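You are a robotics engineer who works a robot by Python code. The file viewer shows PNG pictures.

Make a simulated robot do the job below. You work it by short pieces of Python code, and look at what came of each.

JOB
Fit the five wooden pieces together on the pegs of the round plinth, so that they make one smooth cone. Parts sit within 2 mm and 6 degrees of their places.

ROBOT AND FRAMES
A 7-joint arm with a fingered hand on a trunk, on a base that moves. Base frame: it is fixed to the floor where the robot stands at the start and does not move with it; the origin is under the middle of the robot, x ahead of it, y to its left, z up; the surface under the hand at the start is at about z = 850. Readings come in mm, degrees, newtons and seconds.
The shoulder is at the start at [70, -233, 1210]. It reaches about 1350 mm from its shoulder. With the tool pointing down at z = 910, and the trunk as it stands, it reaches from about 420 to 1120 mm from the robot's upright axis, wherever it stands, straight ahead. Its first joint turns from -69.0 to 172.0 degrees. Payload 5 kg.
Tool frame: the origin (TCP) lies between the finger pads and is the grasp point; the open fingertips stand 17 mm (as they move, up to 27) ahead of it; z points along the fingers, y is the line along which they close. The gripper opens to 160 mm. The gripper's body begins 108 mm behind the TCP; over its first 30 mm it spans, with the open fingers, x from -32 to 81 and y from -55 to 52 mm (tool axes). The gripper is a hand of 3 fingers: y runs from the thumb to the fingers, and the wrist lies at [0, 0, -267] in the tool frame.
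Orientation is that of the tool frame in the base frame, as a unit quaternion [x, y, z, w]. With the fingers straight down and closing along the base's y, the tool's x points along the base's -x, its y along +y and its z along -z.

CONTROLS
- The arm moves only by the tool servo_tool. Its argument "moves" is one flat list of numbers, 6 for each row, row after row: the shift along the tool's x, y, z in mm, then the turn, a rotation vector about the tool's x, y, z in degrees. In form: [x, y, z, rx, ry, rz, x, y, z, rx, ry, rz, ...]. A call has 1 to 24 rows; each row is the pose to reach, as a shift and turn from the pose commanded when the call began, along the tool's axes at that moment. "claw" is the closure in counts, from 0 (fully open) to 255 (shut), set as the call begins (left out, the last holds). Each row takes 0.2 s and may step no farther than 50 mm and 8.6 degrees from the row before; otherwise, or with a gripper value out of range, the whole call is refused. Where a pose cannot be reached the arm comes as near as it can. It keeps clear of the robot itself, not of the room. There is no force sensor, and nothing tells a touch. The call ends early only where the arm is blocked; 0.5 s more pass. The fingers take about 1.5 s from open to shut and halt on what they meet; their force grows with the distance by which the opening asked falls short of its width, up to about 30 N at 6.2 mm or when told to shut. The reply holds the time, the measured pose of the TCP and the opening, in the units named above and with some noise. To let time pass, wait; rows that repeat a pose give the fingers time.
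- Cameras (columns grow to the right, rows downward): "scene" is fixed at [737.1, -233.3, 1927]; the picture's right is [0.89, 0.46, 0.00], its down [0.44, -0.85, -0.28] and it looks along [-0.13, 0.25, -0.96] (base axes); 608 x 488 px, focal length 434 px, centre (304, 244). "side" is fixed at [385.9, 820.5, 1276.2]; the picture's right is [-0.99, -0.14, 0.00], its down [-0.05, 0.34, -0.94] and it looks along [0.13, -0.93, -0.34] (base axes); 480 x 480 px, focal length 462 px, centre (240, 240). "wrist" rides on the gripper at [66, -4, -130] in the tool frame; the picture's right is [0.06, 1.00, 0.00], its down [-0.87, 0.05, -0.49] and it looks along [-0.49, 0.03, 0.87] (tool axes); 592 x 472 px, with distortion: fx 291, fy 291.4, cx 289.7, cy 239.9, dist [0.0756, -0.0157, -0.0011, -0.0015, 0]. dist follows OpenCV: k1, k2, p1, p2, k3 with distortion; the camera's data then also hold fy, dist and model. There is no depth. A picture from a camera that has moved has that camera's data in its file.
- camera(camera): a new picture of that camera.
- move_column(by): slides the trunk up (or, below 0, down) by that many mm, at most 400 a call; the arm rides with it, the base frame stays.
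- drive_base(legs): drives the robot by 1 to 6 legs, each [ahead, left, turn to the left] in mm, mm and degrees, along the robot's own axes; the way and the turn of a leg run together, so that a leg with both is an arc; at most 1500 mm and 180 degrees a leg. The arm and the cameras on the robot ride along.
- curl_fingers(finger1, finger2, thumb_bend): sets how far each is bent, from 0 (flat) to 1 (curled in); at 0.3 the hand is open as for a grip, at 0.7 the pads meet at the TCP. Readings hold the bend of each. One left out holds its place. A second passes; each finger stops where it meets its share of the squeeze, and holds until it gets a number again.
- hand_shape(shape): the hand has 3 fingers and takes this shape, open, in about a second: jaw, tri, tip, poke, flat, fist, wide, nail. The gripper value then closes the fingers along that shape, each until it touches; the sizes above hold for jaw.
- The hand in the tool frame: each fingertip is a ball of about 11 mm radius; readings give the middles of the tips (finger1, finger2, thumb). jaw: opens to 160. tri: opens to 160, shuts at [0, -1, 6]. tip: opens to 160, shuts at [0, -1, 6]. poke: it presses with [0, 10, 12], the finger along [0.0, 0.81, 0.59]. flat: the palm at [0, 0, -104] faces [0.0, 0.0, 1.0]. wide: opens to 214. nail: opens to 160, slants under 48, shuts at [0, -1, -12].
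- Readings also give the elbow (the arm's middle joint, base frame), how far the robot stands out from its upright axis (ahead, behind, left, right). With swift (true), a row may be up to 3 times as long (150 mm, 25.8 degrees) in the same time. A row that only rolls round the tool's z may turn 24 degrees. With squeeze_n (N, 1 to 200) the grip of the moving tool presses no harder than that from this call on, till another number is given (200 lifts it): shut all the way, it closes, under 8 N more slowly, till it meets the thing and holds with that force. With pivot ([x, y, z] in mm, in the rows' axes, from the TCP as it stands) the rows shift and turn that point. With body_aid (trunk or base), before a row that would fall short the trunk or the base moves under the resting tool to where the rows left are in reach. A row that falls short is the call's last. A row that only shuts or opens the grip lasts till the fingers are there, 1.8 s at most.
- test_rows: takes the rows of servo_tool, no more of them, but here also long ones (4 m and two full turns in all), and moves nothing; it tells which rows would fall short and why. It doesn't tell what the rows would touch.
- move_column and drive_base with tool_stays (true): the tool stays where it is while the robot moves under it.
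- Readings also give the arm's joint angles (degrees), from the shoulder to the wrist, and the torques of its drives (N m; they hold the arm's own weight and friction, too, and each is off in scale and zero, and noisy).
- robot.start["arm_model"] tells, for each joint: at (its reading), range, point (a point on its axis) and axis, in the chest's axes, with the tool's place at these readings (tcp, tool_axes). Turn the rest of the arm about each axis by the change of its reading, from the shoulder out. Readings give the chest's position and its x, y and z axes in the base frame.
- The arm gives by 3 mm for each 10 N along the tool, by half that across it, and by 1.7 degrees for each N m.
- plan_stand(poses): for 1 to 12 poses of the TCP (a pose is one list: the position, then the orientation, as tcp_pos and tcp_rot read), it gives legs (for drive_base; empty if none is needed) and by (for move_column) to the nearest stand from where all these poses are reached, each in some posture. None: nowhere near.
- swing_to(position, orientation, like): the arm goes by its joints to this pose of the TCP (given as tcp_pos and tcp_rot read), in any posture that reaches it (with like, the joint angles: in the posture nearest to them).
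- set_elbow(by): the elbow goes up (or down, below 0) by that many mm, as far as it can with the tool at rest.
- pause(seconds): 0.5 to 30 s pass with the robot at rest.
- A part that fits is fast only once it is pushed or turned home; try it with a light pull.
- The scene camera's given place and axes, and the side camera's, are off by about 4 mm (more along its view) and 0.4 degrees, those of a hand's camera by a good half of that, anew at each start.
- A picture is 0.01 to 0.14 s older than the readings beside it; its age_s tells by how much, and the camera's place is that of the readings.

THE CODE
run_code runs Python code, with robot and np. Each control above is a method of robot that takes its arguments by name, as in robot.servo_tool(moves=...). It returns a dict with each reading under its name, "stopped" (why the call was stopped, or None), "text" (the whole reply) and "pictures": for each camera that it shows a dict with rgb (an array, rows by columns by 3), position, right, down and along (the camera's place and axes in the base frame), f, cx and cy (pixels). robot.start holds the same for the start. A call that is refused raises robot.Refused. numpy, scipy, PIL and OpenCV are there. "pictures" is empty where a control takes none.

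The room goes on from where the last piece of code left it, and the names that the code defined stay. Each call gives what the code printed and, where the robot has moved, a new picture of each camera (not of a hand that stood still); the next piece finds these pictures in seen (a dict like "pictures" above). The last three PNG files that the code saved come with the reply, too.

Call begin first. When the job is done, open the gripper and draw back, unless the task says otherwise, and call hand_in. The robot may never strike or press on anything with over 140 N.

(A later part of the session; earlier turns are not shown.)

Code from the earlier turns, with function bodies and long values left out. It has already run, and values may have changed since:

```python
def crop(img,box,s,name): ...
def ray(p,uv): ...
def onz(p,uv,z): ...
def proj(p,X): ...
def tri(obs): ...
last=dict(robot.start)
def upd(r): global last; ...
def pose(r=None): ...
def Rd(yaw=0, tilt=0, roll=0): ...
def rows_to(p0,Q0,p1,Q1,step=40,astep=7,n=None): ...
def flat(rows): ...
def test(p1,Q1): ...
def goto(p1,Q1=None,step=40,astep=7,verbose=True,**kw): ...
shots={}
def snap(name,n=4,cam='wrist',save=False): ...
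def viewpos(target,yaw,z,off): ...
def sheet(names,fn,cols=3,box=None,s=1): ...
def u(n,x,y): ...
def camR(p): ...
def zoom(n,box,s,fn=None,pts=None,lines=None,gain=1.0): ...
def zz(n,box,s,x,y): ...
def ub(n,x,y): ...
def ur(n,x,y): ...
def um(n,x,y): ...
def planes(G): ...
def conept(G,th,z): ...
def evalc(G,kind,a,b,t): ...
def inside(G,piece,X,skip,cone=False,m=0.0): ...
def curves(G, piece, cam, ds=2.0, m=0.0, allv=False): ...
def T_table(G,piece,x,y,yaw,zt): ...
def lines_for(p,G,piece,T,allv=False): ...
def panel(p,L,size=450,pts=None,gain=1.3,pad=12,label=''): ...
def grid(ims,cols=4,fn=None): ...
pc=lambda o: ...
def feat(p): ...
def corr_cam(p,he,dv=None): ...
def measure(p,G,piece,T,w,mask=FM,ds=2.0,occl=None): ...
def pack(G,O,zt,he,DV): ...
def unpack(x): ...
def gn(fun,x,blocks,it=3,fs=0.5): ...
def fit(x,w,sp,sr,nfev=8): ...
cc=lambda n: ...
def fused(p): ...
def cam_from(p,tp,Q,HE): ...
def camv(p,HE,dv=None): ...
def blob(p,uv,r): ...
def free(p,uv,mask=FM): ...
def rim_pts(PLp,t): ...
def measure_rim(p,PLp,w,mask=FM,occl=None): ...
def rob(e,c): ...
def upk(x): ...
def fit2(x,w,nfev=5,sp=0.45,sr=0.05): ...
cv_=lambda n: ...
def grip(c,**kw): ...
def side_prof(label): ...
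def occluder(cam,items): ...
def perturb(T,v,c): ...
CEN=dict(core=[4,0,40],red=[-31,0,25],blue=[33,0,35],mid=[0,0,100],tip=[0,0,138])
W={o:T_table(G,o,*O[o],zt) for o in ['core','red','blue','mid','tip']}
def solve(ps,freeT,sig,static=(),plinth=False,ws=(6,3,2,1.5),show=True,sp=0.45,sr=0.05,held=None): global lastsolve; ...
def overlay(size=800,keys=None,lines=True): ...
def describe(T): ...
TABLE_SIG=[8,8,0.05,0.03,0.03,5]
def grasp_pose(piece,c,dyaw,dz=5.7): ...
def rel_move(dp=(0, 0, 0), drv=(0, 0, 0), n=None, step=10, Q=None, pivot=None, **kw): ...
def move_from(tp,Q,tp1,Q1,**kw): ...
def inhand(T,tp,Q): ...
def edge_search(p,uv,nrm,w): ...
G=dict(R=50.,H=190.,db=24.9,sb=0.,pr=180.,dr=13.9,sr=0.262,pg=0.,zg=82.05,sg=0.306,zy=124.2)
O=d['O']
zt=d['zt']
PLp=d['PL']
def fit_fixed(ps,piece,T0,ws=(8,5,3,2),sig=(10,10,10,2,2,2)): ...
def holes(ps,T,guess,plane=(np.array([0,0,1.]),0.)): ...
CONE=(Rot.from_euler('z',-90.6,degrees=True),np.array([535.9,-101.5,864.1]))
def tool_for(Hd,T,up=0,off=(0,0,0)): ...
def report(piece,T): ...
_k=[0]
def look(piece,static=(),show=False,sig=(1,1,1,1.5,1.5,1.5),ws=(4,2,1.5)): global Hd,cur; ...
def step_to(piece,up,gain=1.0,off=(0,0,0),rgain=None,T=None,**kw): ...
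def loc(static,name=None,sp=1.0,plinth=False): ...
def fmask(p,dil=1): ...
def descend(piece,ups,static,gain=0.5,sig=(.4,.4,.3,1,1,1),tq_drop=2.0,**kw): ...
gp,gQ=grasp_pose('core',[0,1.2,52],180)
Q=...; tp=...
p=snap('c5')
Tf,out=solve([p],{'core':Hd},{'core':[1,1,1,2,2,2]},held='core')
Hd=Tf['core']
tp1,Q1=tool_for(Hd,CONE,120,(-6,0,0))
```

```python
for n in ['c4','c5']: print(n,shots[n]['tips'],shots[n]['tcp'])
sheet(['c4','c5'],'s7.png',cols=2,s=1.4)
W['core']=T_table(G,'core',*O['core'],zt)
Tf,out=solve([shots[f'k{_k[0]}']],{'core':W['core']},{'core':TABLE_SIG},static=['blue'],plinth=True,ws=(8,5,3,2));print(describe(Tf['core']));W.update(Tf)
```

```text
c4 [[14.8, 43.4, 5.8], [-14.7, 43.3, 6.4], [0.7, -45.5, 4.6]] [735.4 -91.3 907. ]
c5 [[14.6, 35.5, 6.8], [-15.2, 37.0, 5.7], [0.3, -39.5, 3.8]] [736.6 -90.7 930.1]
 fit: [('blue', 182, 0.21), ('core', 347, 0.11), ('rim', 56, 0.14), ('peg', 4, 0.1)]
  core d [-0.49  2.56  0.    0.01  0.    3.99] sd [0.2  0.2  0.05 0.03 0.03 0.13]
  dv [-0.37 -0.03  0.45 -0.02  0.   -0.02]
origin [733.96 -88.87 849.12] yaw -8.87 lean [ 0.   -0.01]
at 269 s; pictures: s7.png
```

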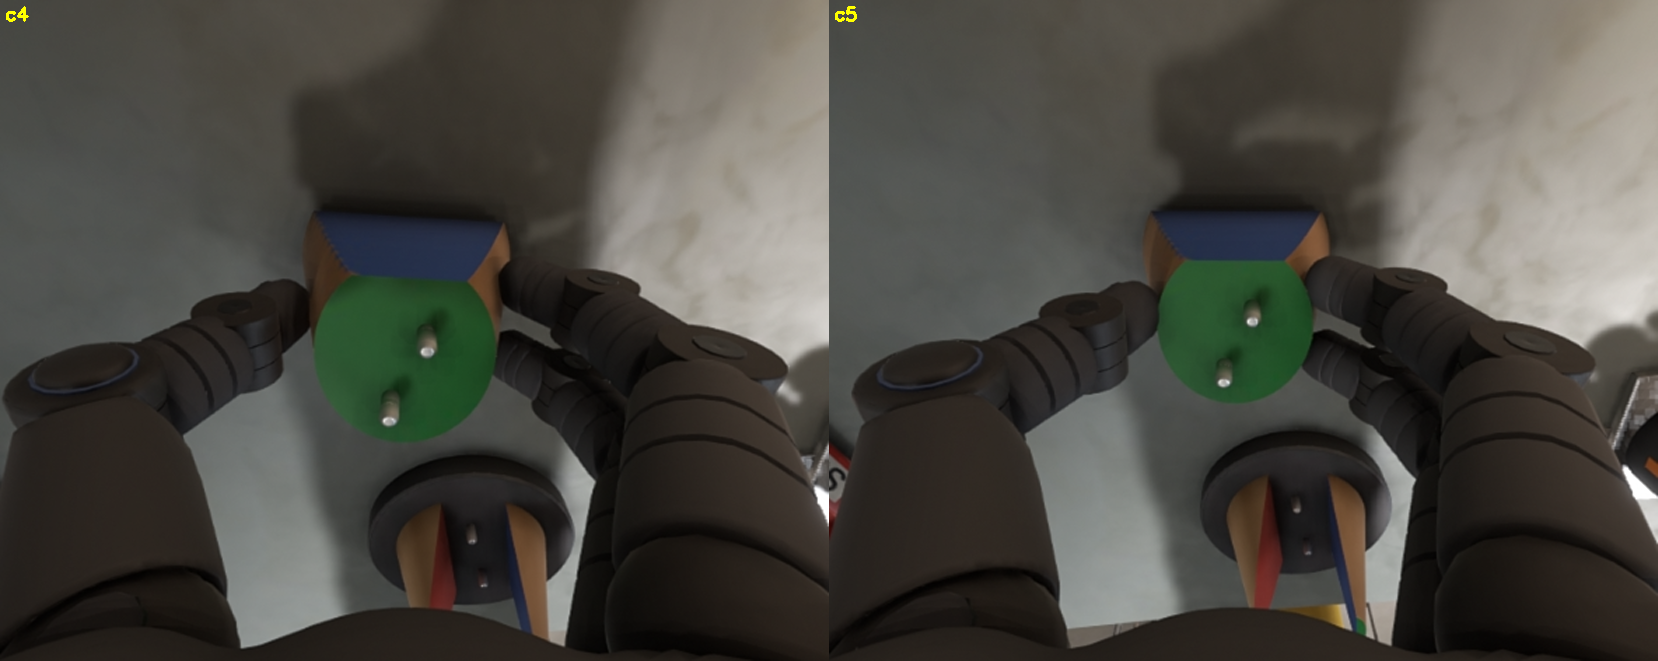

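```python
rel_move([0,0,30],step=15)
grip(90,squeeze_n=200)
gp,gQ=grasp_pose('core',[0,1.2,42],180)
goto(gp+[0,0,100],gQ,step=25)
p=snap('c6');Tf,out=solve([p],{'core':W['core']},{'core':TABLE_SIG},static=['red','blue'],plinth=True);W.update(Tf);print(describe(W['core']))
tp,Q=out[0][2:]
gp,gQ=grasp_pose('core',[0,1.2,42],180)
move_from(tp,Q,gp,gQ,step=12)
tp,Q=loc(['core'],'c7');print('err tool',Q.inv().apply(tp-gp),(Q*gQ.inv()).as_rotvec(degrees=True))
if np.abs(Q.inv().apply(tp-gp))[:2].max()>0.6:
    move_from(tp,Q,gp,gQ);tp,Q=loc(['core'],'c8');print('err tool',Q.inv().apply(tp-gp),(Q*gQ.inv()).as_rotvec(degrees=True))
def tq(n=4): return np.mean([upd(robot.pause(seconds=0.5))['joint torques'] for i in range(n)],0)
def held(piece,static=(),sig=(1,1,1.5,2,2,2),ws=(6,3,2,1.5)):
    global Hd,cur
    _k[0]+=1;p=snap(f'k{_k[0]}')
    Tf,out=solve([p],{piece:Hd},{piece:sig},static=list(static),plinth=bool(static),held=piece,show=False,ws=ws)
    dd=Tf[piece][0].apply(CEN[piece])+Tf[piece][1]-Hd[0].apply(CEN[piece])-Hd[1]
    npts=sum(len(m[3][0]) for m in lastsolve[2] if m[2]==piece)
    print(' slip',dd,(Tf[piece][0]*Hd[0].inv()).as_rotvec(degrees=True),'n',npts,'w',last['grip_width'],'tcp z %.2f'%out[0][2][2],describe(out[0][1][piece]))
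    Hd=Tf[piece];cur=(out[0][2],out[0][3],out[0][1][piece]);return dd
Hd=inhand(W['core'],tp,Q)
print(tq())
for f in (6,15,30):
    grip(255,squeeze_n=f);held('core',['red','blue']);print(tq())
```

```text
claw 90 w 100.0 [0.44, 0.44, 0.46] [[14.7, 62.4, 6.1], [-14.1, 62.6, 6.9], [0.2, -62.9, 5.3]]
at [735.4 -89.6 996.1] err [ 1.33 -1.42 -0.72] rot err [0.23 0.09 0.04] j [126.2, 24.0, -123.6, 107.6, -63.6, 25.9, -91.5] w 100.1
 fit: [('red', 186, 0.14), ('blue', 224, 0.18), ('core', 363, 0.14), ('rim', 52, 0.17), ('peg', 4, 0.26)]
  core d [0.16 0.25 0.   0.01 0.   0.05] sd [0.24 0.17 0.05 0.03 0.03 0.13]
  dv [ 0.09  0.52 -0.24 -0.01  0.   -0.02]
origin [734.11 -88.61 849.13] yaw -8.82 lean [ 0.01 -0.02]
 fit: [('core', 352, 0.16)]
  dv [ 0.08  0.62 -0.36 -0.01 -0.04  0.02]
err tool [-0.64  0.96  0.34] [-0.15 -0.08  0.07]
 fit: [('core', 346, 0.16)]
  dv [-0.14  0.56 -0.08  0.   -0.04  0.01]
err tool [-0.22  0.09 -0.01] [-0.17 -0.01  0.13]
[47.68 -1.95 15.98 -5.2  -0.04  0.04  0.26]
claw 255 w 73.4 [0.52, 0.52, 0.51] [[15.1, 46.8, 5.9], [-14.5, 48.2, 6.2], [-0.5, -49.5, 4.4]]
 slip [-0.01 -0.1   0.23] [ 0.01 -0.24  0.24] n 306 w 73.1 tcp z 897.04 origin [734.3  -88.31 849.11] yaw -9.09 lean [ 0.27 -0.09]
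[46.81 -1.79 15.26 -5.   -0.2   0.05  0.27]
claw 255 w 71.7 [0.52, 0.52, 0.52] [[14.5, 45.5, 5.9], [-14.7, 45.8, 6.2], [0.5, -47.8, 3.9]]
 slip [0.07 0.05 0.08] [0.06 0.03 0.05] n 286 w 71.2 tcp z 897.17 origin [734.34 -88.31 849.16] yaw -9.13 lean [ 0.24 -0.11]
[46.75 -1.52 15.08 -5.04 -0.42 -0.04  0.25]
claw 255 w 70.3 [0.52, 0.53, 0.52] [[14.5, 45.5, 5.9], [-15.0, 45.4, 5.6], [0.4, -47.0, 3.3]]
 slip [0.14 0.06 0.11] [-0.13 -0.04  0.14] n 282 w 70.2 tcp z 897.27 origin [734.33 -88.48 849.15] yaw -9.24 lean [ 0.29 -0.11]
[46.85 -1.32 14.94 -5.37 -0.4  -0.2   0.29]
at 291 s; pictures: scene, wrist, side
```

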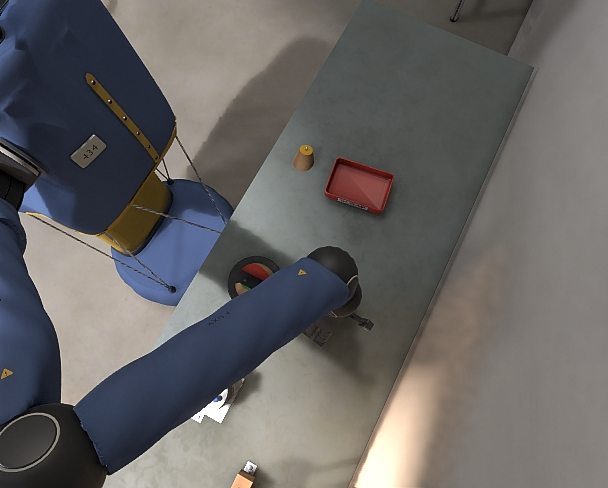

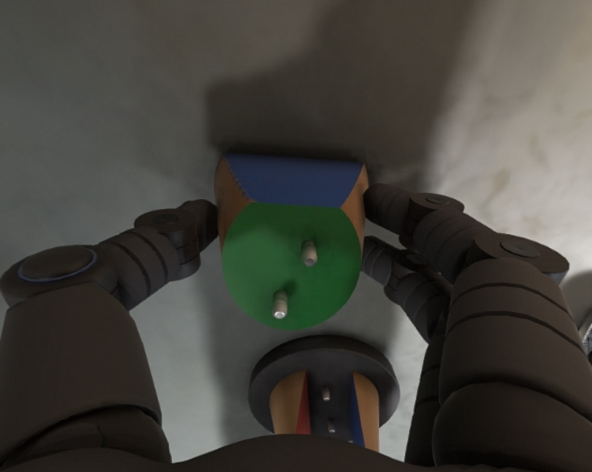

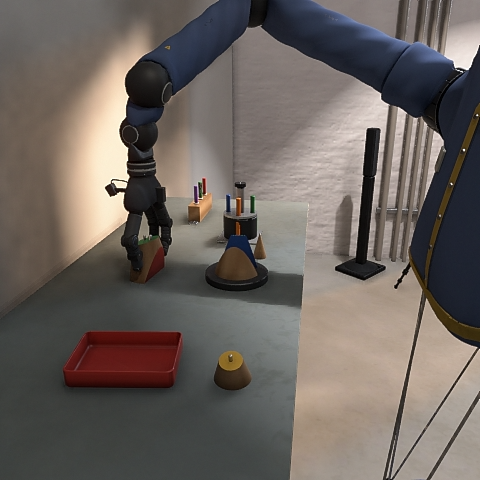

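```python
tot=0
for i in range(4):
    rel_move([0,0,1.5]);dd=held('core',['red','blue']);print(tq(2));tot+=dd[2]
    if tot>3: break
dd=held('core',['red','blue'])
```

```text
slip [0.65 0.3  1.27] [-0.12  0.03  0.83] n 294 w 69.3 tcp z 898.56 origin [734.83 -89.5  849.17] yaw -10.19 lean [ 0.22 -0.06]
[46.97 -2.02 15.22 -4.71 -0.4   0.14  0.33]
 slip [0.07 0.04 0.29] [-0.38 -0.01  0.1 ] n 289 w 69.3 tcp z 899.52 origin [734.59 -88.96 849.84] yaw -10.25 lean [0.36 0.42]
[48.65 -1.92 16.93 -5.55 -0.07 -0.01  0.22]
 slip [0.01 0.01 0.  ] [-0.01  0.01 -0.02] n 302 w 69.3 tcp z 901.45 origin [734.29 -89.77 851.77] yaw -10.30 lean [0.41 0.51]
[49.14 -2.01 16.64 -5.45  0.03  0.02  0.26]
 slip [ 0.01 -0.14 -0.06] [-0.11  0.11 -0.03] n 308 w 69.3 tcp z 902.17 origin [735.04 -89.79 852.54] yaw -10.29 lean [0.37 0.56]
[48.47 -1.88 16.59 -5.77 -0.08 -0.01  0.28]
 slip [ 0.   -0.01 -0.01] [ 0.01 -0.01 -0.03] n 305 w 69.3 tcp z 902.18 origin [735.01 -89.78 852.57] yaw -10.26 lean [0.38 0.55]
at 299 s; pictures: scene, wrist, side
```

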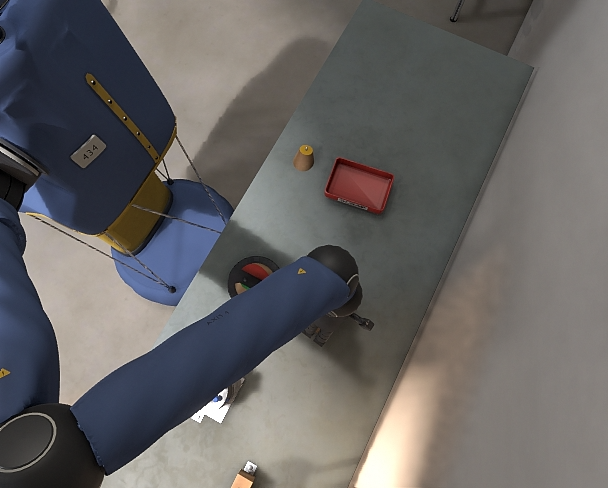

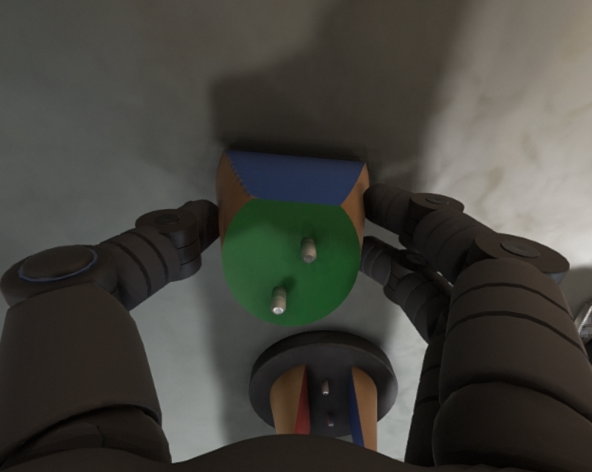

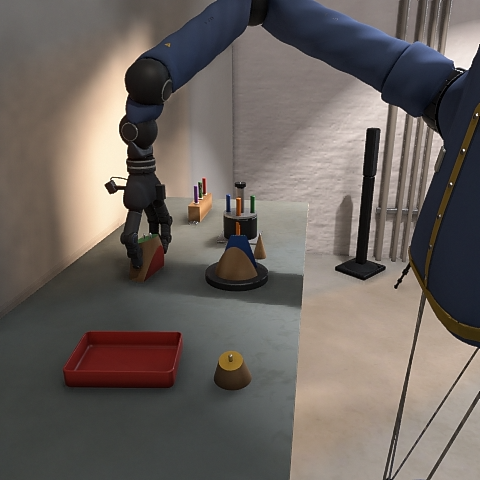

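```python
upd(robot.pause(seconds=5));held('core',['red','blue'])
upd(robot.servo_tool(moves=flat([[0,0,-8,0,0,0],[0,0,-8,0,0,0],[0,0,0,0,0,0],[0,0,0,0,0,0]])));dd=held('core',['red','blue'])
if abs(dd[2])<0.5:
    upd(robot.servo_tool(moves=flat([[15,0,0,0,0,4],[15,15,0,0,0,4],[0,0,0,0,0,0],[0,0,0,0,0,0]])));dd=held('core',['red','blue'])
```

```text
slip [ 0.   -0.    0.01] [-0.    0.01  0.03] n 304 w 69.3 tcp z 902.19 origin [735.02 -89.79 852.56] yaw -10.29 lean [0.37 0.56]
 slip [0.   0.01 0.04] [-0.02  0.01  0.  ] n 313 w 69.3 tcp z 903.02 origin [734.15 -89.74 853.36] yaw -10.26 lean [0.31 0.59]
 slip [ 0.01 -0.01  0.01] [-0.01 -0.    0.01] n 304 w 69.3 tcp z 902.71 origin [734.24 -89.58 853.03] yaw -10.82 lean [0.48 0.47]
at 308 s; pictures: scene, wrist, side
```

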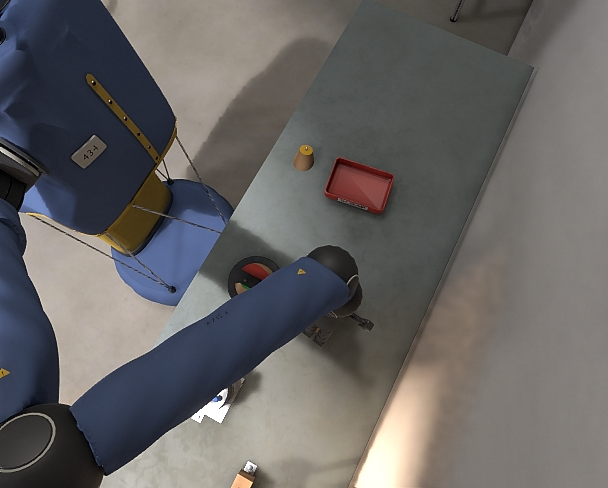

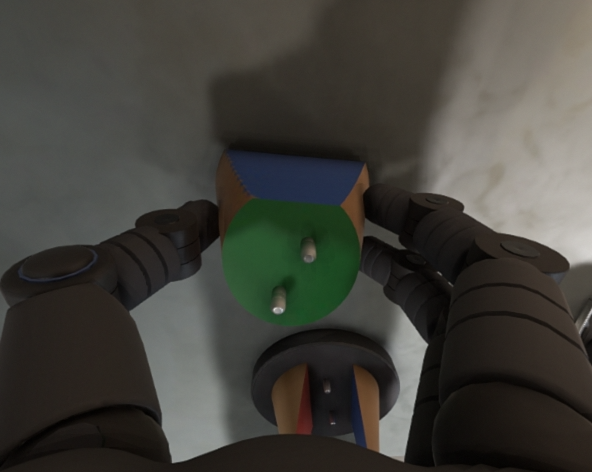

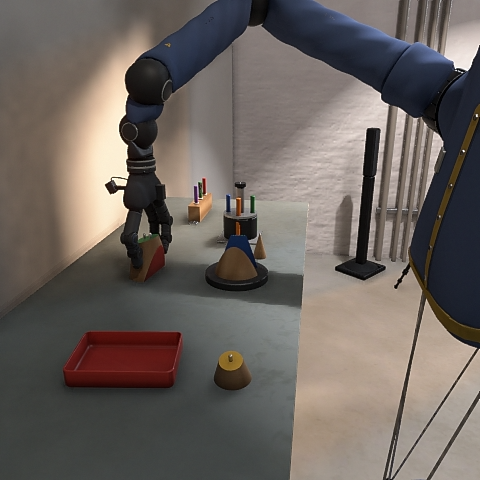

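```python
def smooth_move(tp,Q,tp1,Q1,n,**kw):
    dp=Q.inv().apply(tp1-tp);rv=(Q.inv()*Q1).as_rotvec(degrees=True)
    u=np.arange(1,n+1)/n;s=u*u*(3-2*u)
    return upd(robot.servo_tool(moves=flat([np.r_[dp,rv]*k for k in s]),**kw))
def check(piece,static=()):
    w0=last['grip_width'];dd=held(piece,static)
    assert np.abs(dd).max()<0.8 and last['grip_width']>W0-1.5,'slip'
W0=last['grip_width']
tp1,Q1=tool_for(Hd,CONE,0)
tp,Q=cur[:2]
smooth_move(tp,Q,np.array([700,-96,tp[2]+5]),Q1,24);check('core',['red','blue'])
tp,Q=cur[:2]
tp1,Q1=tool_for(Hd,CONE,88,(-6,0,0))
smooth_move(tp,Q,np.array([700,-96,tp1[2]]),Q1,24);check('core',['red','blue'])
```

```text
slip [ 0.01 -0.02  0.12] [-0.07  0.13 -0.1 ] n 298 w 69.3 tcp z 908.55 origin [699.44 -97.89 858.74] yaw -90.06 lean [-0.04  0.38]
 slip [ 0.15 -0.02  0.01] [0.   0.05 0.06] n 324 w 69.1 tcp z 1002.36 origin [700.37 -97.32 952.54] yaw -90.56 lean [ 0.24 -0.29]
at 319 s; pictures: scene, wrist, side
```

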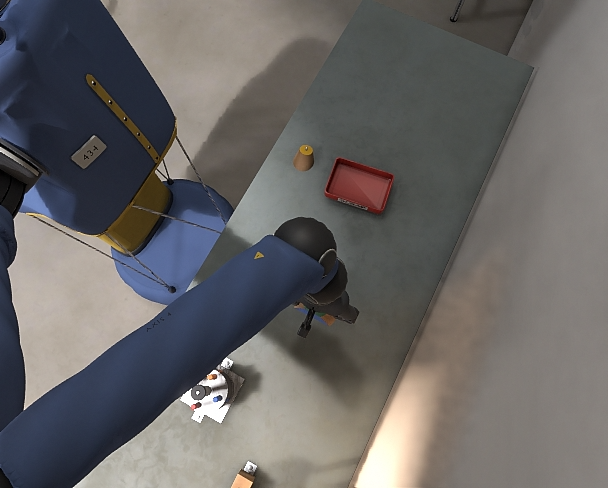

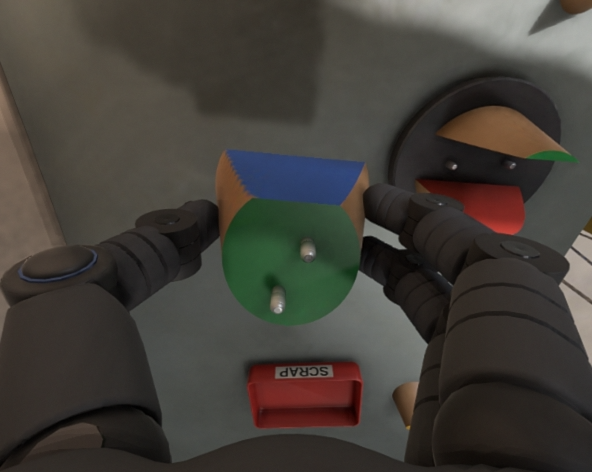

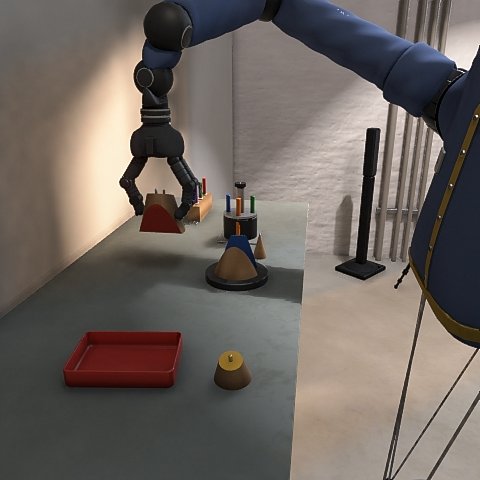

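```python
tp,Q=cur[:2]
tp1,Q1=tool_for(Hd,CONE,86,(-6,0,0))
smooth_move(tp,Q,tp1,Q1,24)
def look2(piece,static=(),**kw):
    w0=Hd;e,rv=look(piece,static=static,**kw)
    assert last['grip_width']>W0-1.5,'slip'
    return e,rv
SG=(.4,.4,.3,.7,.7,.7)
e,rv=look2('core',['tip'],show=True,sig=SG)
for up,o in ((76,-6),(55,-5),(35,-3.5),(22,-2)):
    step_to('core',up,off=(o,0,0),gain=0.9);e,rv=look2('core',['tip'],sig=SG)
    if np.abs(e[:,0]-o).max()>1.8 or np.abs(rv).max()>1.2: print('HALT');break
grid(overlay(900,keys=['core','blue']),1)
```

```text
fit: [('blue', 207, 0.11), ('core', 298, 0.15), ('rim', 53, 0.15), ('peg', 2, 0.08)]
  core d [ 0.   -0.05  0.31 -0.04  0.    0.26] sd [0.07 0.04 0.1  0.07 0.08 0.1 ]
  dv [-0.74  0.23  0.65  0.01  0.   -0.01]
  in-hand change [ 0.   -0.05  0.31] [-0.04  0.    0.26]
  holes err (cone axes) [[-7.11, -1.77, 85.68], [-6.94, -1.75, 85.76]] rot [ 0.11 -0.2  -0.21] w 69.0 tq [37.85, -5.02, 14.59, -6.26, -0.01, -0.02, 0.24]
cmd [ 0.92  1.58 -9.72] [-0.09  0.18  0.19]
  in-hand change [-0.04 -0.01  0.08] [-0.   -0.02  0.04]
  holes err (cone axes) [[-5.68, 0.35, 75.87], [-5.49, 0.36, 75.9]] rot [ 0.05 -0.17 -0.22] w 69.0 tq [38.54, -4.76, 15.54, -5.67, -0.05, 0.06, 0.28]
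cmd [  0.53  -0.32 -20.88] [-0.04  0.15  0.2 ]
  in-hand change [ 0.02 -0.    0.04] [-0.02  0.03 -0.  ]
  holes err (cone axes) [[-5.23, 0.74, 54.31], [-5.04, 0.76, 54.38]] rot [ 0.09 -0.16 -0.22] w 69.0 tq [38.75, -3.99, 15.21, -5.11, -0.07, 0.05, 0.24]
cmd [  1.47  -0.67 -19.34] [-0.08  0.14  0.2 ]
  in-hand change [-0.03 -0.94  0.2 ] [-0.31  0.17 -0.03]
  holes err (cone axes) [[-4.24, 0.01, 34.92], [-4.38, -0.0, 34.5]] rot [-0.51  0.23  0.17] w 68.8 tq [38.78, -3.31, 16.25, -4.15, 0.1, 0.07, 0.47]
cmd [  2.08  -0.   -12.71] [ 0.46 -0.2  -0.15]
  in-hand change [-0.05 -0.03  0.05] [-0.01 -0.01 -0.05]
  holes err (cone axes) [[-2.51, -0.13, 22.07], [-2.81, -0.16, 22.12]] rot [0.05 0.1  0.36] w 68.6 tq [39.39, -3.72, 15.4, -4.08, 0.01, 0.06, 0.3]
at 332 s; pictures: scene, wrist, side, g20.png
```

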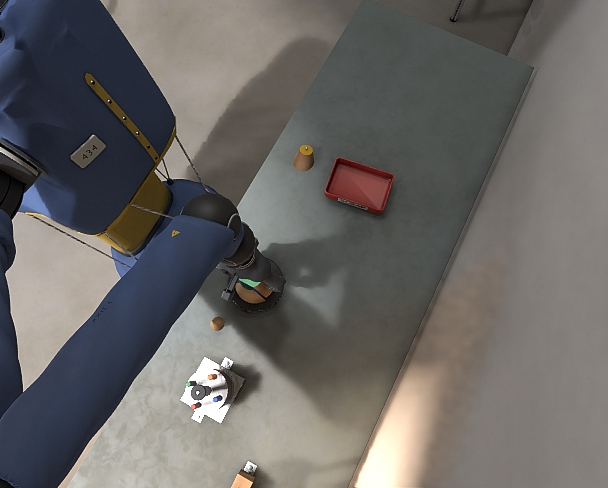

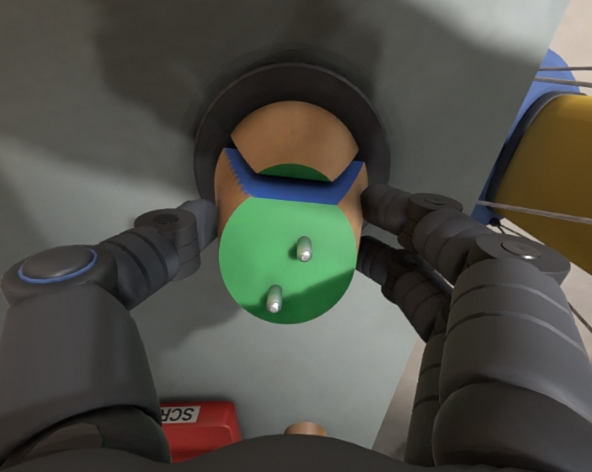

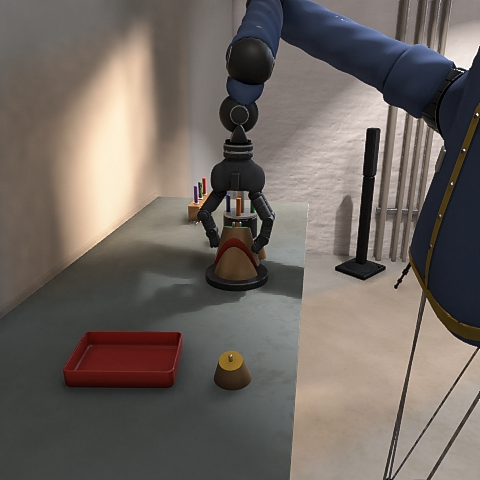

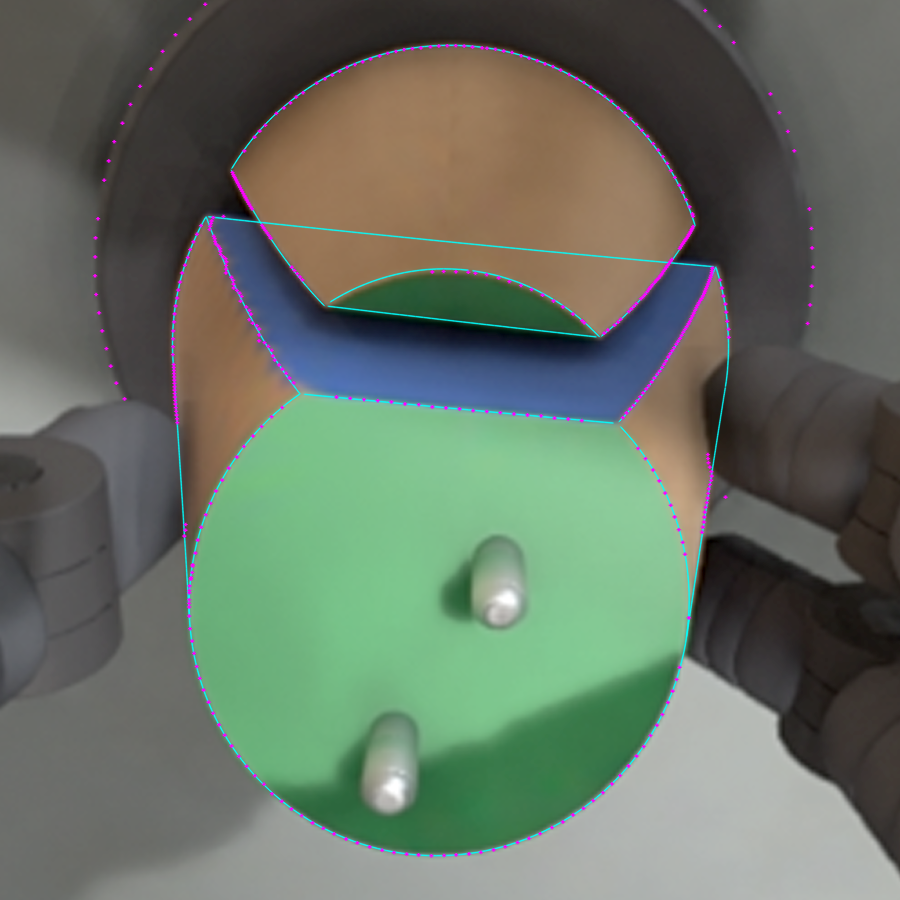

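```python
for up,o,g_ in ((17,-0.9,0.9),(14,-0.4,0.7),(12.5,-0.3,0.5)):
    step_to('core',up,off=(o,0,0),gain=g_);e,rv=look2('core',['tip'],sig=SG)
if np.abs(e[:,:2]).max()<0.9:
    descend('core',(10,7.5),['tip'],gain=0.4,sig=SG,off=(-0.1,0,0),tq_drop=2.5)
```

```text
cmd [ 1.58  0.13 -5.09] [-0.04 -0.09 -0.33]
  in-hand change [-0.03 -0.    0.02] [-0.   -0.02 -0.01]
  holes err (cone axes) [[-1.48, 0.57, 16.86], [-1.34, 0.58, 16.76]] rot [-0.12  0.13 -0.17] w 68.6 tq [39.73, -4.12, 15.37, -3.82, 0.02, -0.05, 0.2]
cmd [ 0.71 -0.41 -2.81] [ 0.08 -0.09  0.12]
  in-hand change [0.   0.07 0.03] [ 0.05 -0.11 -0.01]
  holes err (cone axes) [[-0.03, 0.37, 14.29], [0.15, 0.39, 14.42]] rot [ 0.17 -0.15 -0.21] w 68.6 tq [39.14, -4.28, 15.78, -3.53, -0.1, -0.01, 0.23]
cmd [-0.18 -0.19 -1.85] [-0.09  0.07  0.11]
  in-hand change [-0.    0.01  0.03] [ 0.   -0.04  0.01]
  holes err (cone axes) [[0.09, 0.45, 12.12], [0.24, 0.46, 12.28]] rot [ 0.2  -0.08 -0.18] w 68.6 tq [39.45, -3.96, 15.18, -3.33, -0.06, 0.03, 0.31]
cmd [-0.11 -0.18 -2.2 ] [-0.08  0.03  0.07]
  in-hand change [0.01 0.03 0.09] [-0.08  0.03  0.03]
  holes err (cone axes) [[-0.11, 0.12, 9.88], [0.07, 0.14, 9.92]] rot [ 0.06 -0.1  -0.21] w 68.5 tq [39.78, -4.1, 15.09, -3.35, -0.11, 0.06, 0.25]
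cmd [-0.03 -0.05 -2.4 ] [-0.02  0.04  0.08]
  in-hand change [-0.02  0.02  0.04] [ 0.02  0.03 -0.02]
  holes err (cone axes) [[-0.33, -0.34, 7.6], [-0.19, -0.33, 7.69]] rot [ 0.11 -0.13 -0.17] w 68.5 tq [39.53, -3.43, 15.31, -3.44, -0.04, 0.07, 0.24]
at 338 s; pictures: scene, wrist, side
```

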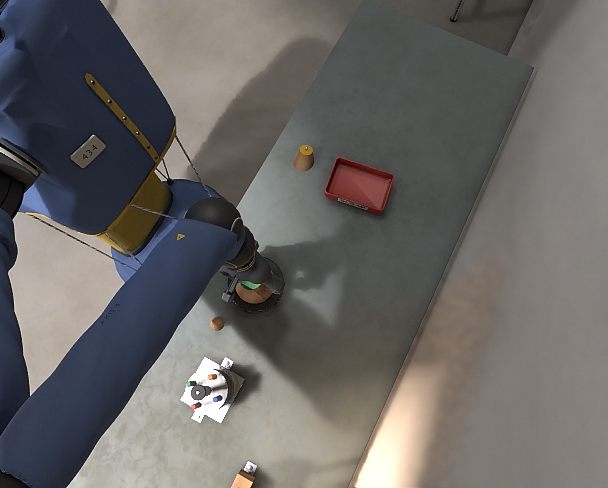

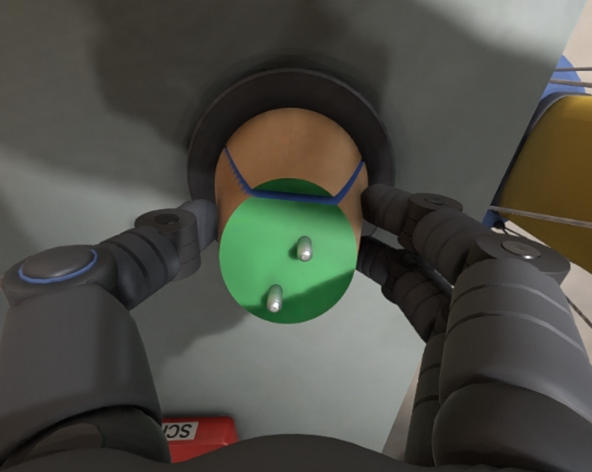

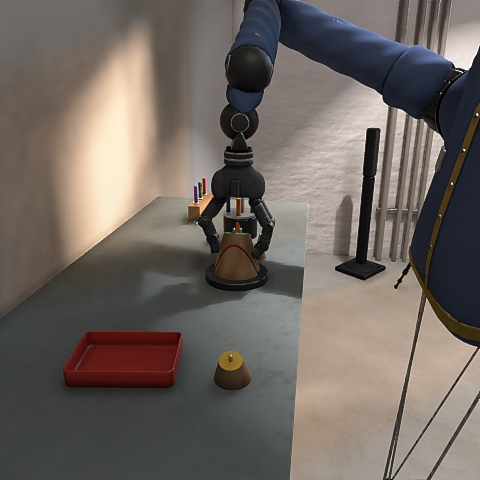

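```python
descend('core',(5,2.5,0.5,-0.8),['tip'],gain=0.2,sig=SG,off=(-0.1,0,0),tq_drop=3)
```

```text
cmd [ 0.03  0.07 -2.64] [-0.02  0.03  0.03]
  in-hand change [-0.05  0.    0.02] [-0.01 -0.08  0.02]
  holes err (cone axes) [[-0.31, 0.21, 4.75], [-0.12, 0.23, 4.82]] rot [ 0.09 -0.06 -0.23] w 68.5 tq [39.5, -3.18, 14.99, -3.43, -0.03, -0.01, 0.22]
cmd [ 0.02 -0.04 -2.29] [-0.02  0.01  0.05]
  in-hand change [-0.02 -0.01  0.06] [ 0.03 -0.05  0.06]
  holes err (cone axes) [[-0.53, -0.35, 2.96], [-0.76, -0.37, 3.04]] rot [0.09 0.11 0.28] w 68.5 tq [39.49, -3.84, 15.08, -2.2, 0.0, 0.21, 0.23]
cmd [ 0.11  0.07 -2.5 ] [-0.02 -0.02 -0.06]
  in-hand change [-0.03 -0.02 -0.05] [ 0.   -0.27 -0.92]
  holes err (cone axes) [[-0.17, 0.07, 1.36], [-1.2, -0.03, 1.41]] rot [0.03 0.3  1.24] w 68.5 tq [37.77, -3.52, 13.89, -3.17, -0.02, -0.15, 0.23]
cmd [ 0.12 -0.   -2.19] [-0.01 -0.06 -0.25]
  in-hand change [-0.04 -0.05 -0.17] [-0.02  0.01 -0.33]
  holes err (cone axes) [[-0.2, 0.14, 1.34], [-1.34, 0.03, 1.47]] rot [0.11 0.46 1.36] w 68.5 tq [35.08, -3.9, 11.42, -1.87, -0.32, 0.19, 0.36]
HALT
at 341 s; pictures: scene, wrist, side
```

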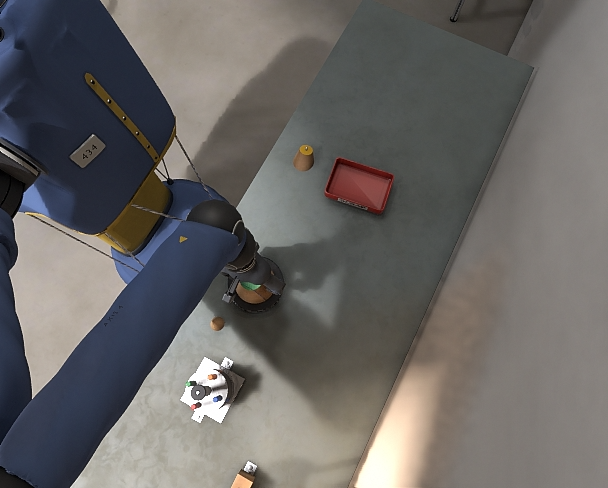

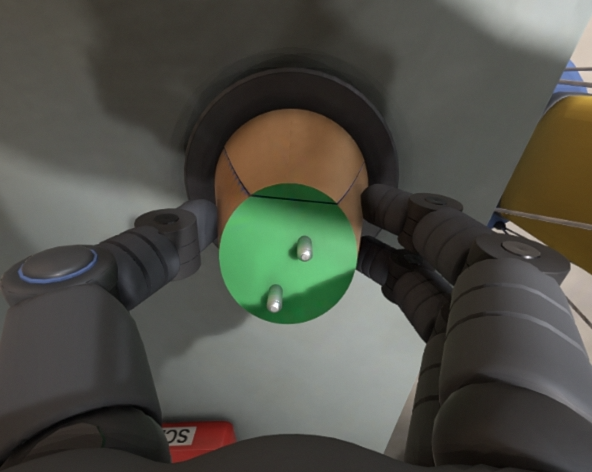

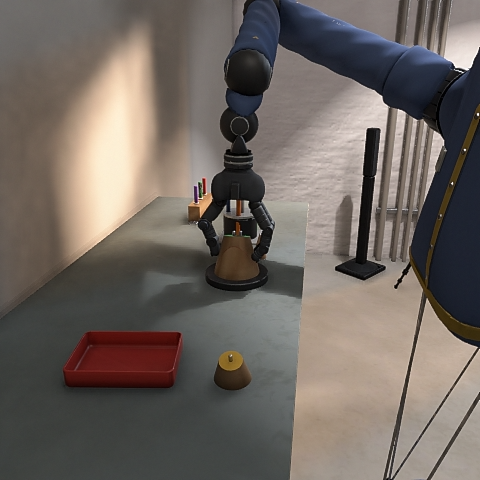

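```python
ks=[f'k{_k[0]-i}' for i in (3,2,1,0)]
grid([zoom(n,(200,95,380,335),4,gain=1.2) for n in ks[1:]],3,fn='z5.png') if False else None
grid([zoom(n,(205,95,375,335),4,gain=1.2) for n in ks[2:]],2)
grid(overlay(900,keys=['core','blue']),1)
```

```text
at 341 s; pictures: g21.png, g22.png
```

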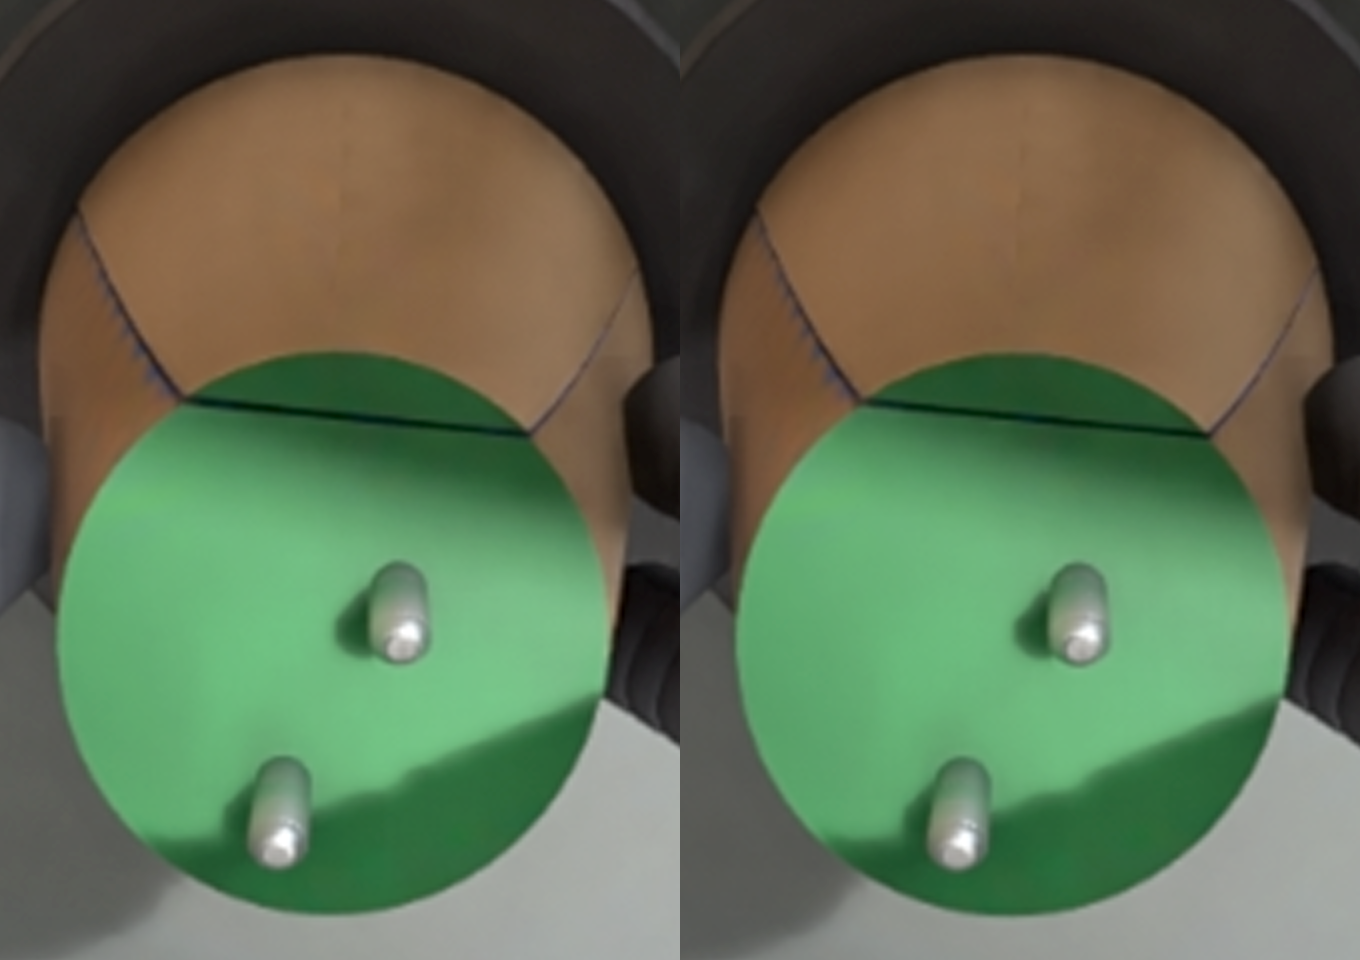

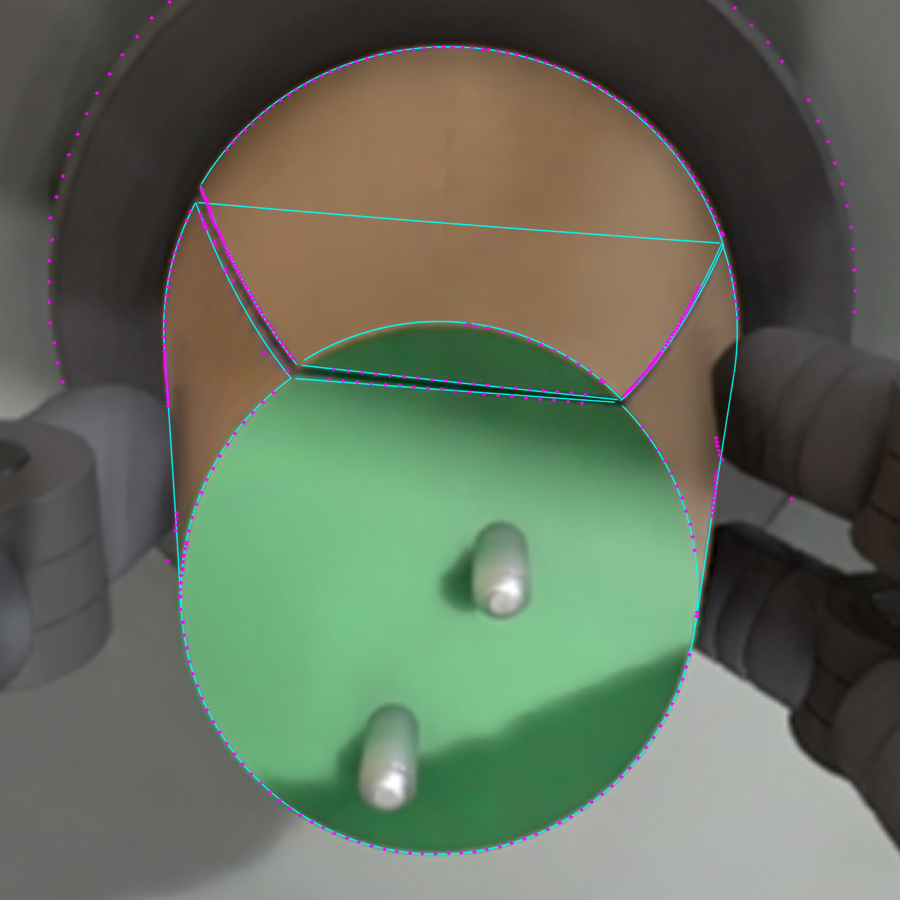

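```python
SKIP=set()
_curves=curves
def curves(G,piece,cam,ds=2.0,m=0.0,allv=False):
    out=_curves(G,piece,cam,ds,m,allv)
    if m>0: out=[c for c in out if c[0]=='sil' or not((piece,c[1]) in SKIP or (piece,c[2]) in SKIP)]
    return out
SKIP.update({('core','blue'),('blue','blue'),('core','red'),('red','red')})
Tf,out=solve([shots[f'k{_k[0]-4}']],{'core':Hd},{'core':[1,1,1,1,1,.01]},static=['blue'],plinth=True,held='core',show=False)
SKIP.clear();Tf,out=solve([shots[f'k{_k[0]-4}']],{'core':Hd},{'core':[1,1,1,2,2,3]},static=['blue'],plinth=True,held='core',show=False);Hgood=Tf['core']
SKIP.update({('core','blue'),('blue','blue'),('core','red'),('red','red')})
for i in (4,3,2,1,0):
    Tf,out=solve([shots[f'k{_k[0]-i}']],{'core':Hgood},{'core':[.3,.3,.3,.5,.5,.2]},static=['blue'],plinth=True,held='core',show=False,ws=(3,2,1.5))
    print(i,out[0][2],shots[f'k{_k[0]-i}']['fu'][0]);report('core',out[0][1]['core'])
```

```text
4 [ 535.2  -100.    922.08] [535.9  -99.72 922.56]
  holes err (cone axes) [[-0.3, -0.18, 7.25], [-0.17, -0.17, 7.31]] rot [ 0.08 -0.13 -0.15] w 68.5 tq [35.08, -3.9, 11.42, -1.87, -0.32, 0.19, 0.36]
3 [ 535.78 -100.12  918.96] [ 536.08 -101.    919.09]
  holes err (cone axes) [[-0.25, 0.39, 4.11], [-0.09, 0.41, 4.17]] rot [ 0.08 -0.11 -0.19] w 68.5 tq [35.08, -3.9, 11.42, -1.87, -0.32, 0.19, 0.36]
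2 [535.19 -99.78 917.03] [535.83 -99.51 917.1 ]
  holes err (cone axes) [[-0.48, -0.1, 2.11], [-0.79, -0.13, 2.19]] rot [0.09 0.05 0.37] w 68.5 tq [35.08, -3.9, 11.42, -1.87, -0.32, 0.19, 0.36]
1 [535.49 -99.92 915.62] [534.74 -99.63 915.92]
  holes err (cone axes) [[-0.46, 0.06, 0.83], [-0.79, 0.03, 0.85]] rot [0.   0.25 0.4 ] w 68.5 tq [35.08, -3.9, 11.42, -1.87, -0.32, 0.19, 0.36]
0 [ 535.49 -100.04  915.7 ] [ 535.04 -100.27  915.94]
  holes err (cone axes) [[-0.59, 0.11, 1.05], [-0.76, 0.09, 1.13]] rot [0.06 0.41 0.21] w 68.5 tq [35.08, -3.9, 11.42, -1.87, -0.32, 0.19, 0.36]
at 341 s; pictures: none, as the robot has not moved
```

```python
Hd=Tf['core'];placed=['blue']
SG2=(.3,.3,.3,.5,.5,.2)
rel_move([0,0,-3],n=3);e,rv=look('core',sig=SG2,ws=(3,2,1.5))
rel_move([0,0,4.5],n=3);e,rv=look('core',sig=SG2,ws=(3,2,1.5))
```

```text
in-hand change [-0.02  0.06 -0.18] [-0.   -0.05  0.  ]
  holes err (cone axes) [[-0.73, 0.15, 0.88], [-0.84, 0.14, 0.97]] rot [0.07 0.46 0.14] w 68.5 tq [32.5, -4.06, 9.18, -1.45, -0.21, -0.07, 0.31]
  in-hand change [ 0.08 -0.1   0.33] [0.02 0.   0.01]
  holes err (cone axes) [[-0.82, -0.04, 1.03], [-0.77, -0.03, 1.12]] rot [ 0.07  0.43 -0.06] w 68.5 tq [36.67, -4.42, 13.54, -1.9, 0.27, 0.36, 0.38]
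at 344 s; pictures: scene, wrist, side
```

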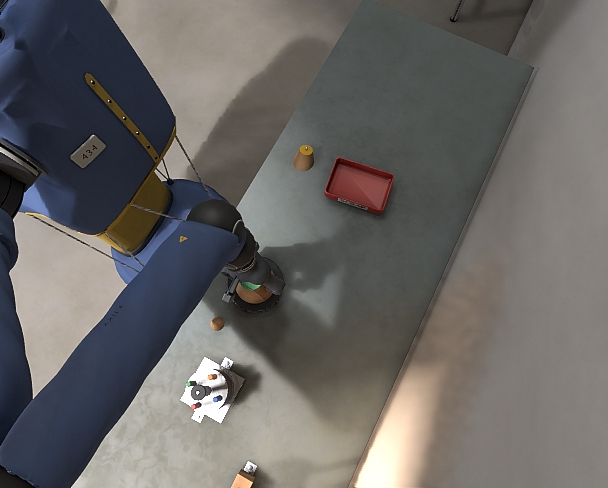

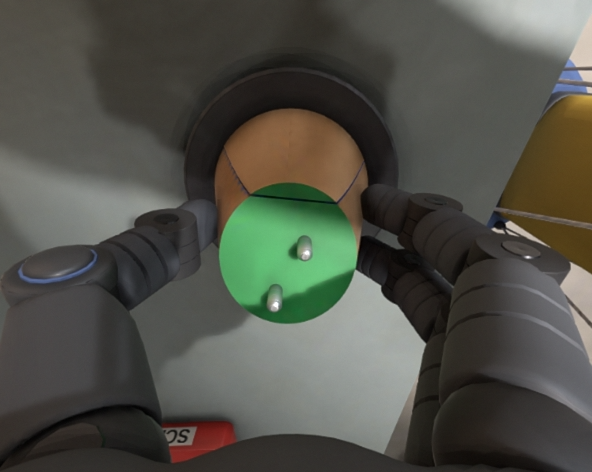

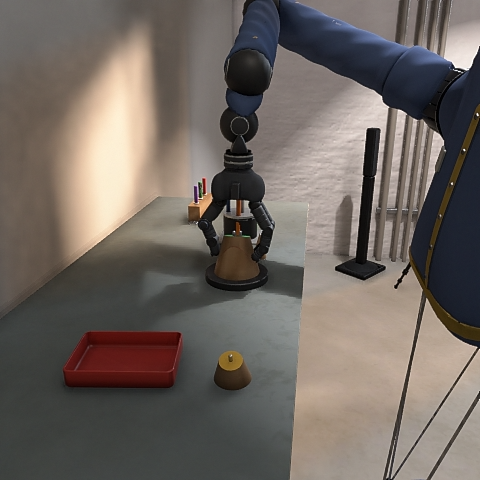

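```python
grip(110,squeeze_n=200)
grip(0)
rel_move([0,0,90],step=15)
W['core']=cur[2]
ns=[]
for i,(pos,Q) in enumerate([((536,-105,1005),Rd(90)),((560,-101,1005),Rd(180)),((545,-60,1005),Rd(250)),((500,-101,1005),Rd(0))]):
    if i==3: goto([536,-101,1010],Rd(120),verbose=False)
    goto(pos,Q,verbose=False);snap(f'cb{i}');ns.append(f'cb{i}')
SKIP.update({('core','blue'),('blue','blue'),('core','red'),('red','red')})
FL=[1,1,1,.5,.5,.5]
Tf,out=solve([shots[n] for n in ns],{'blue':W['blue'],'red':W['red'],'core':CONE},{'blue':FL,'red':FL,'core':FL},static=['tip'],plinth=True,ws=(3,2,1.5))
for k in Tf: report(k,Tf[k])
grid([panel(shots[n],[proj(o[0],rim_pts(PLp,np.linspace(0,6.3,20)))[:1],proj(o[0],CONE[0].apply(np.array([[50,0,0],[-50,0,0],[0,50,0],[0,-50,0],[-28,0,95]]))+CONE[1])[:0]]+[q[None] for q in proj(o[0],CONE[0].apply(np.array([[50,0,0],[-50,0,0],[0,50,0],[0,-50,0],[-28,0,95],[28,0,80],[0,28,85]]))+CONE[1])],700) for n,o in zip(ns,out)],2)
```

```text
claw 110 w 91.8 [0.47, 0.47, 0.48] [[15.4, 57.3, 6.9], [-14.7, 56.8, 6.3], [0.4, -58.7, 4.3]]
claw 0 w 159.8 [0.3, 0.3, 0.3] [[15.1, 91.9, 6.8], [-15.5, 89.8, 6.2], [0.1, -91.7, 5.0]]
 fit: [('tip', 13, 0.23), ('blue', 84, 0.08), ('core', 159, 0.14), ('rim', 71, 0.12), ('tip', 123, 0.09), ('blue', 94, 0.11), ('red', 85, 0.09), ('core', 107, 0.11), ('rim', 50, 0.21), ('tip', 119, 0.13), ('blue', 20, 0.03), ('red', 84, 0.06), ('core', 207, 0.1), ('rim', 52, 0.2), ('tip', 125, 0.08), ('blue', 106, 0.07), ('red', 81, 0.1), ('core', 127, 0.07), ('rim', 37, 0.29)]
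  blue d [-0.22 -0.04  1.28  0.04  0.06  0.01] sd [0.3  0.09 0.27 0.08 0.19 0.48]
  red d [ 0.12  0.18  1.03 -0.08 -0.04  0.02] sd [0.32 0.13 0.4  0.22 0.43 0.48]
  core d [-0.08  0.27  1.42  0.05 -0.07  0.07] sd [0.08 0.14 0.17 0.15 0.07 0.45]
  dv [ 0.54  0.23  0.27  0.01 -0.01  0.03]
  holes err (cone axes) [[0.24, -0.37, 1.39], [-0.03, -0.37, 1.42]] rot [-0.07  0.19 -0.66] w 159.8 tq [34.57, -5.68, 14.11, -5.48, 0.04, 0.11, 0.26]
  holes err (cone axes) [[-0.09, -0.22, 1.5], [-0.26, -0.22, 1.48]] rot [ 0.04 -0.16 -0.28] w 159.8 tq [34.57, -5.68, 14.11, -5.48, 0.04, 0.11, 0.26]
  holes err (cone axes) [[-0.28, -0.03, 1.39], [-0.33, -0.04, 1.45]] rot [0.07 0.05 0.07] w 159.8 tq [34.57, -5.68, 14.11, -5.48, 0.04, 0.11, 0.26]
at 364 s; pictures: scene, wrist, side, g23.png
```

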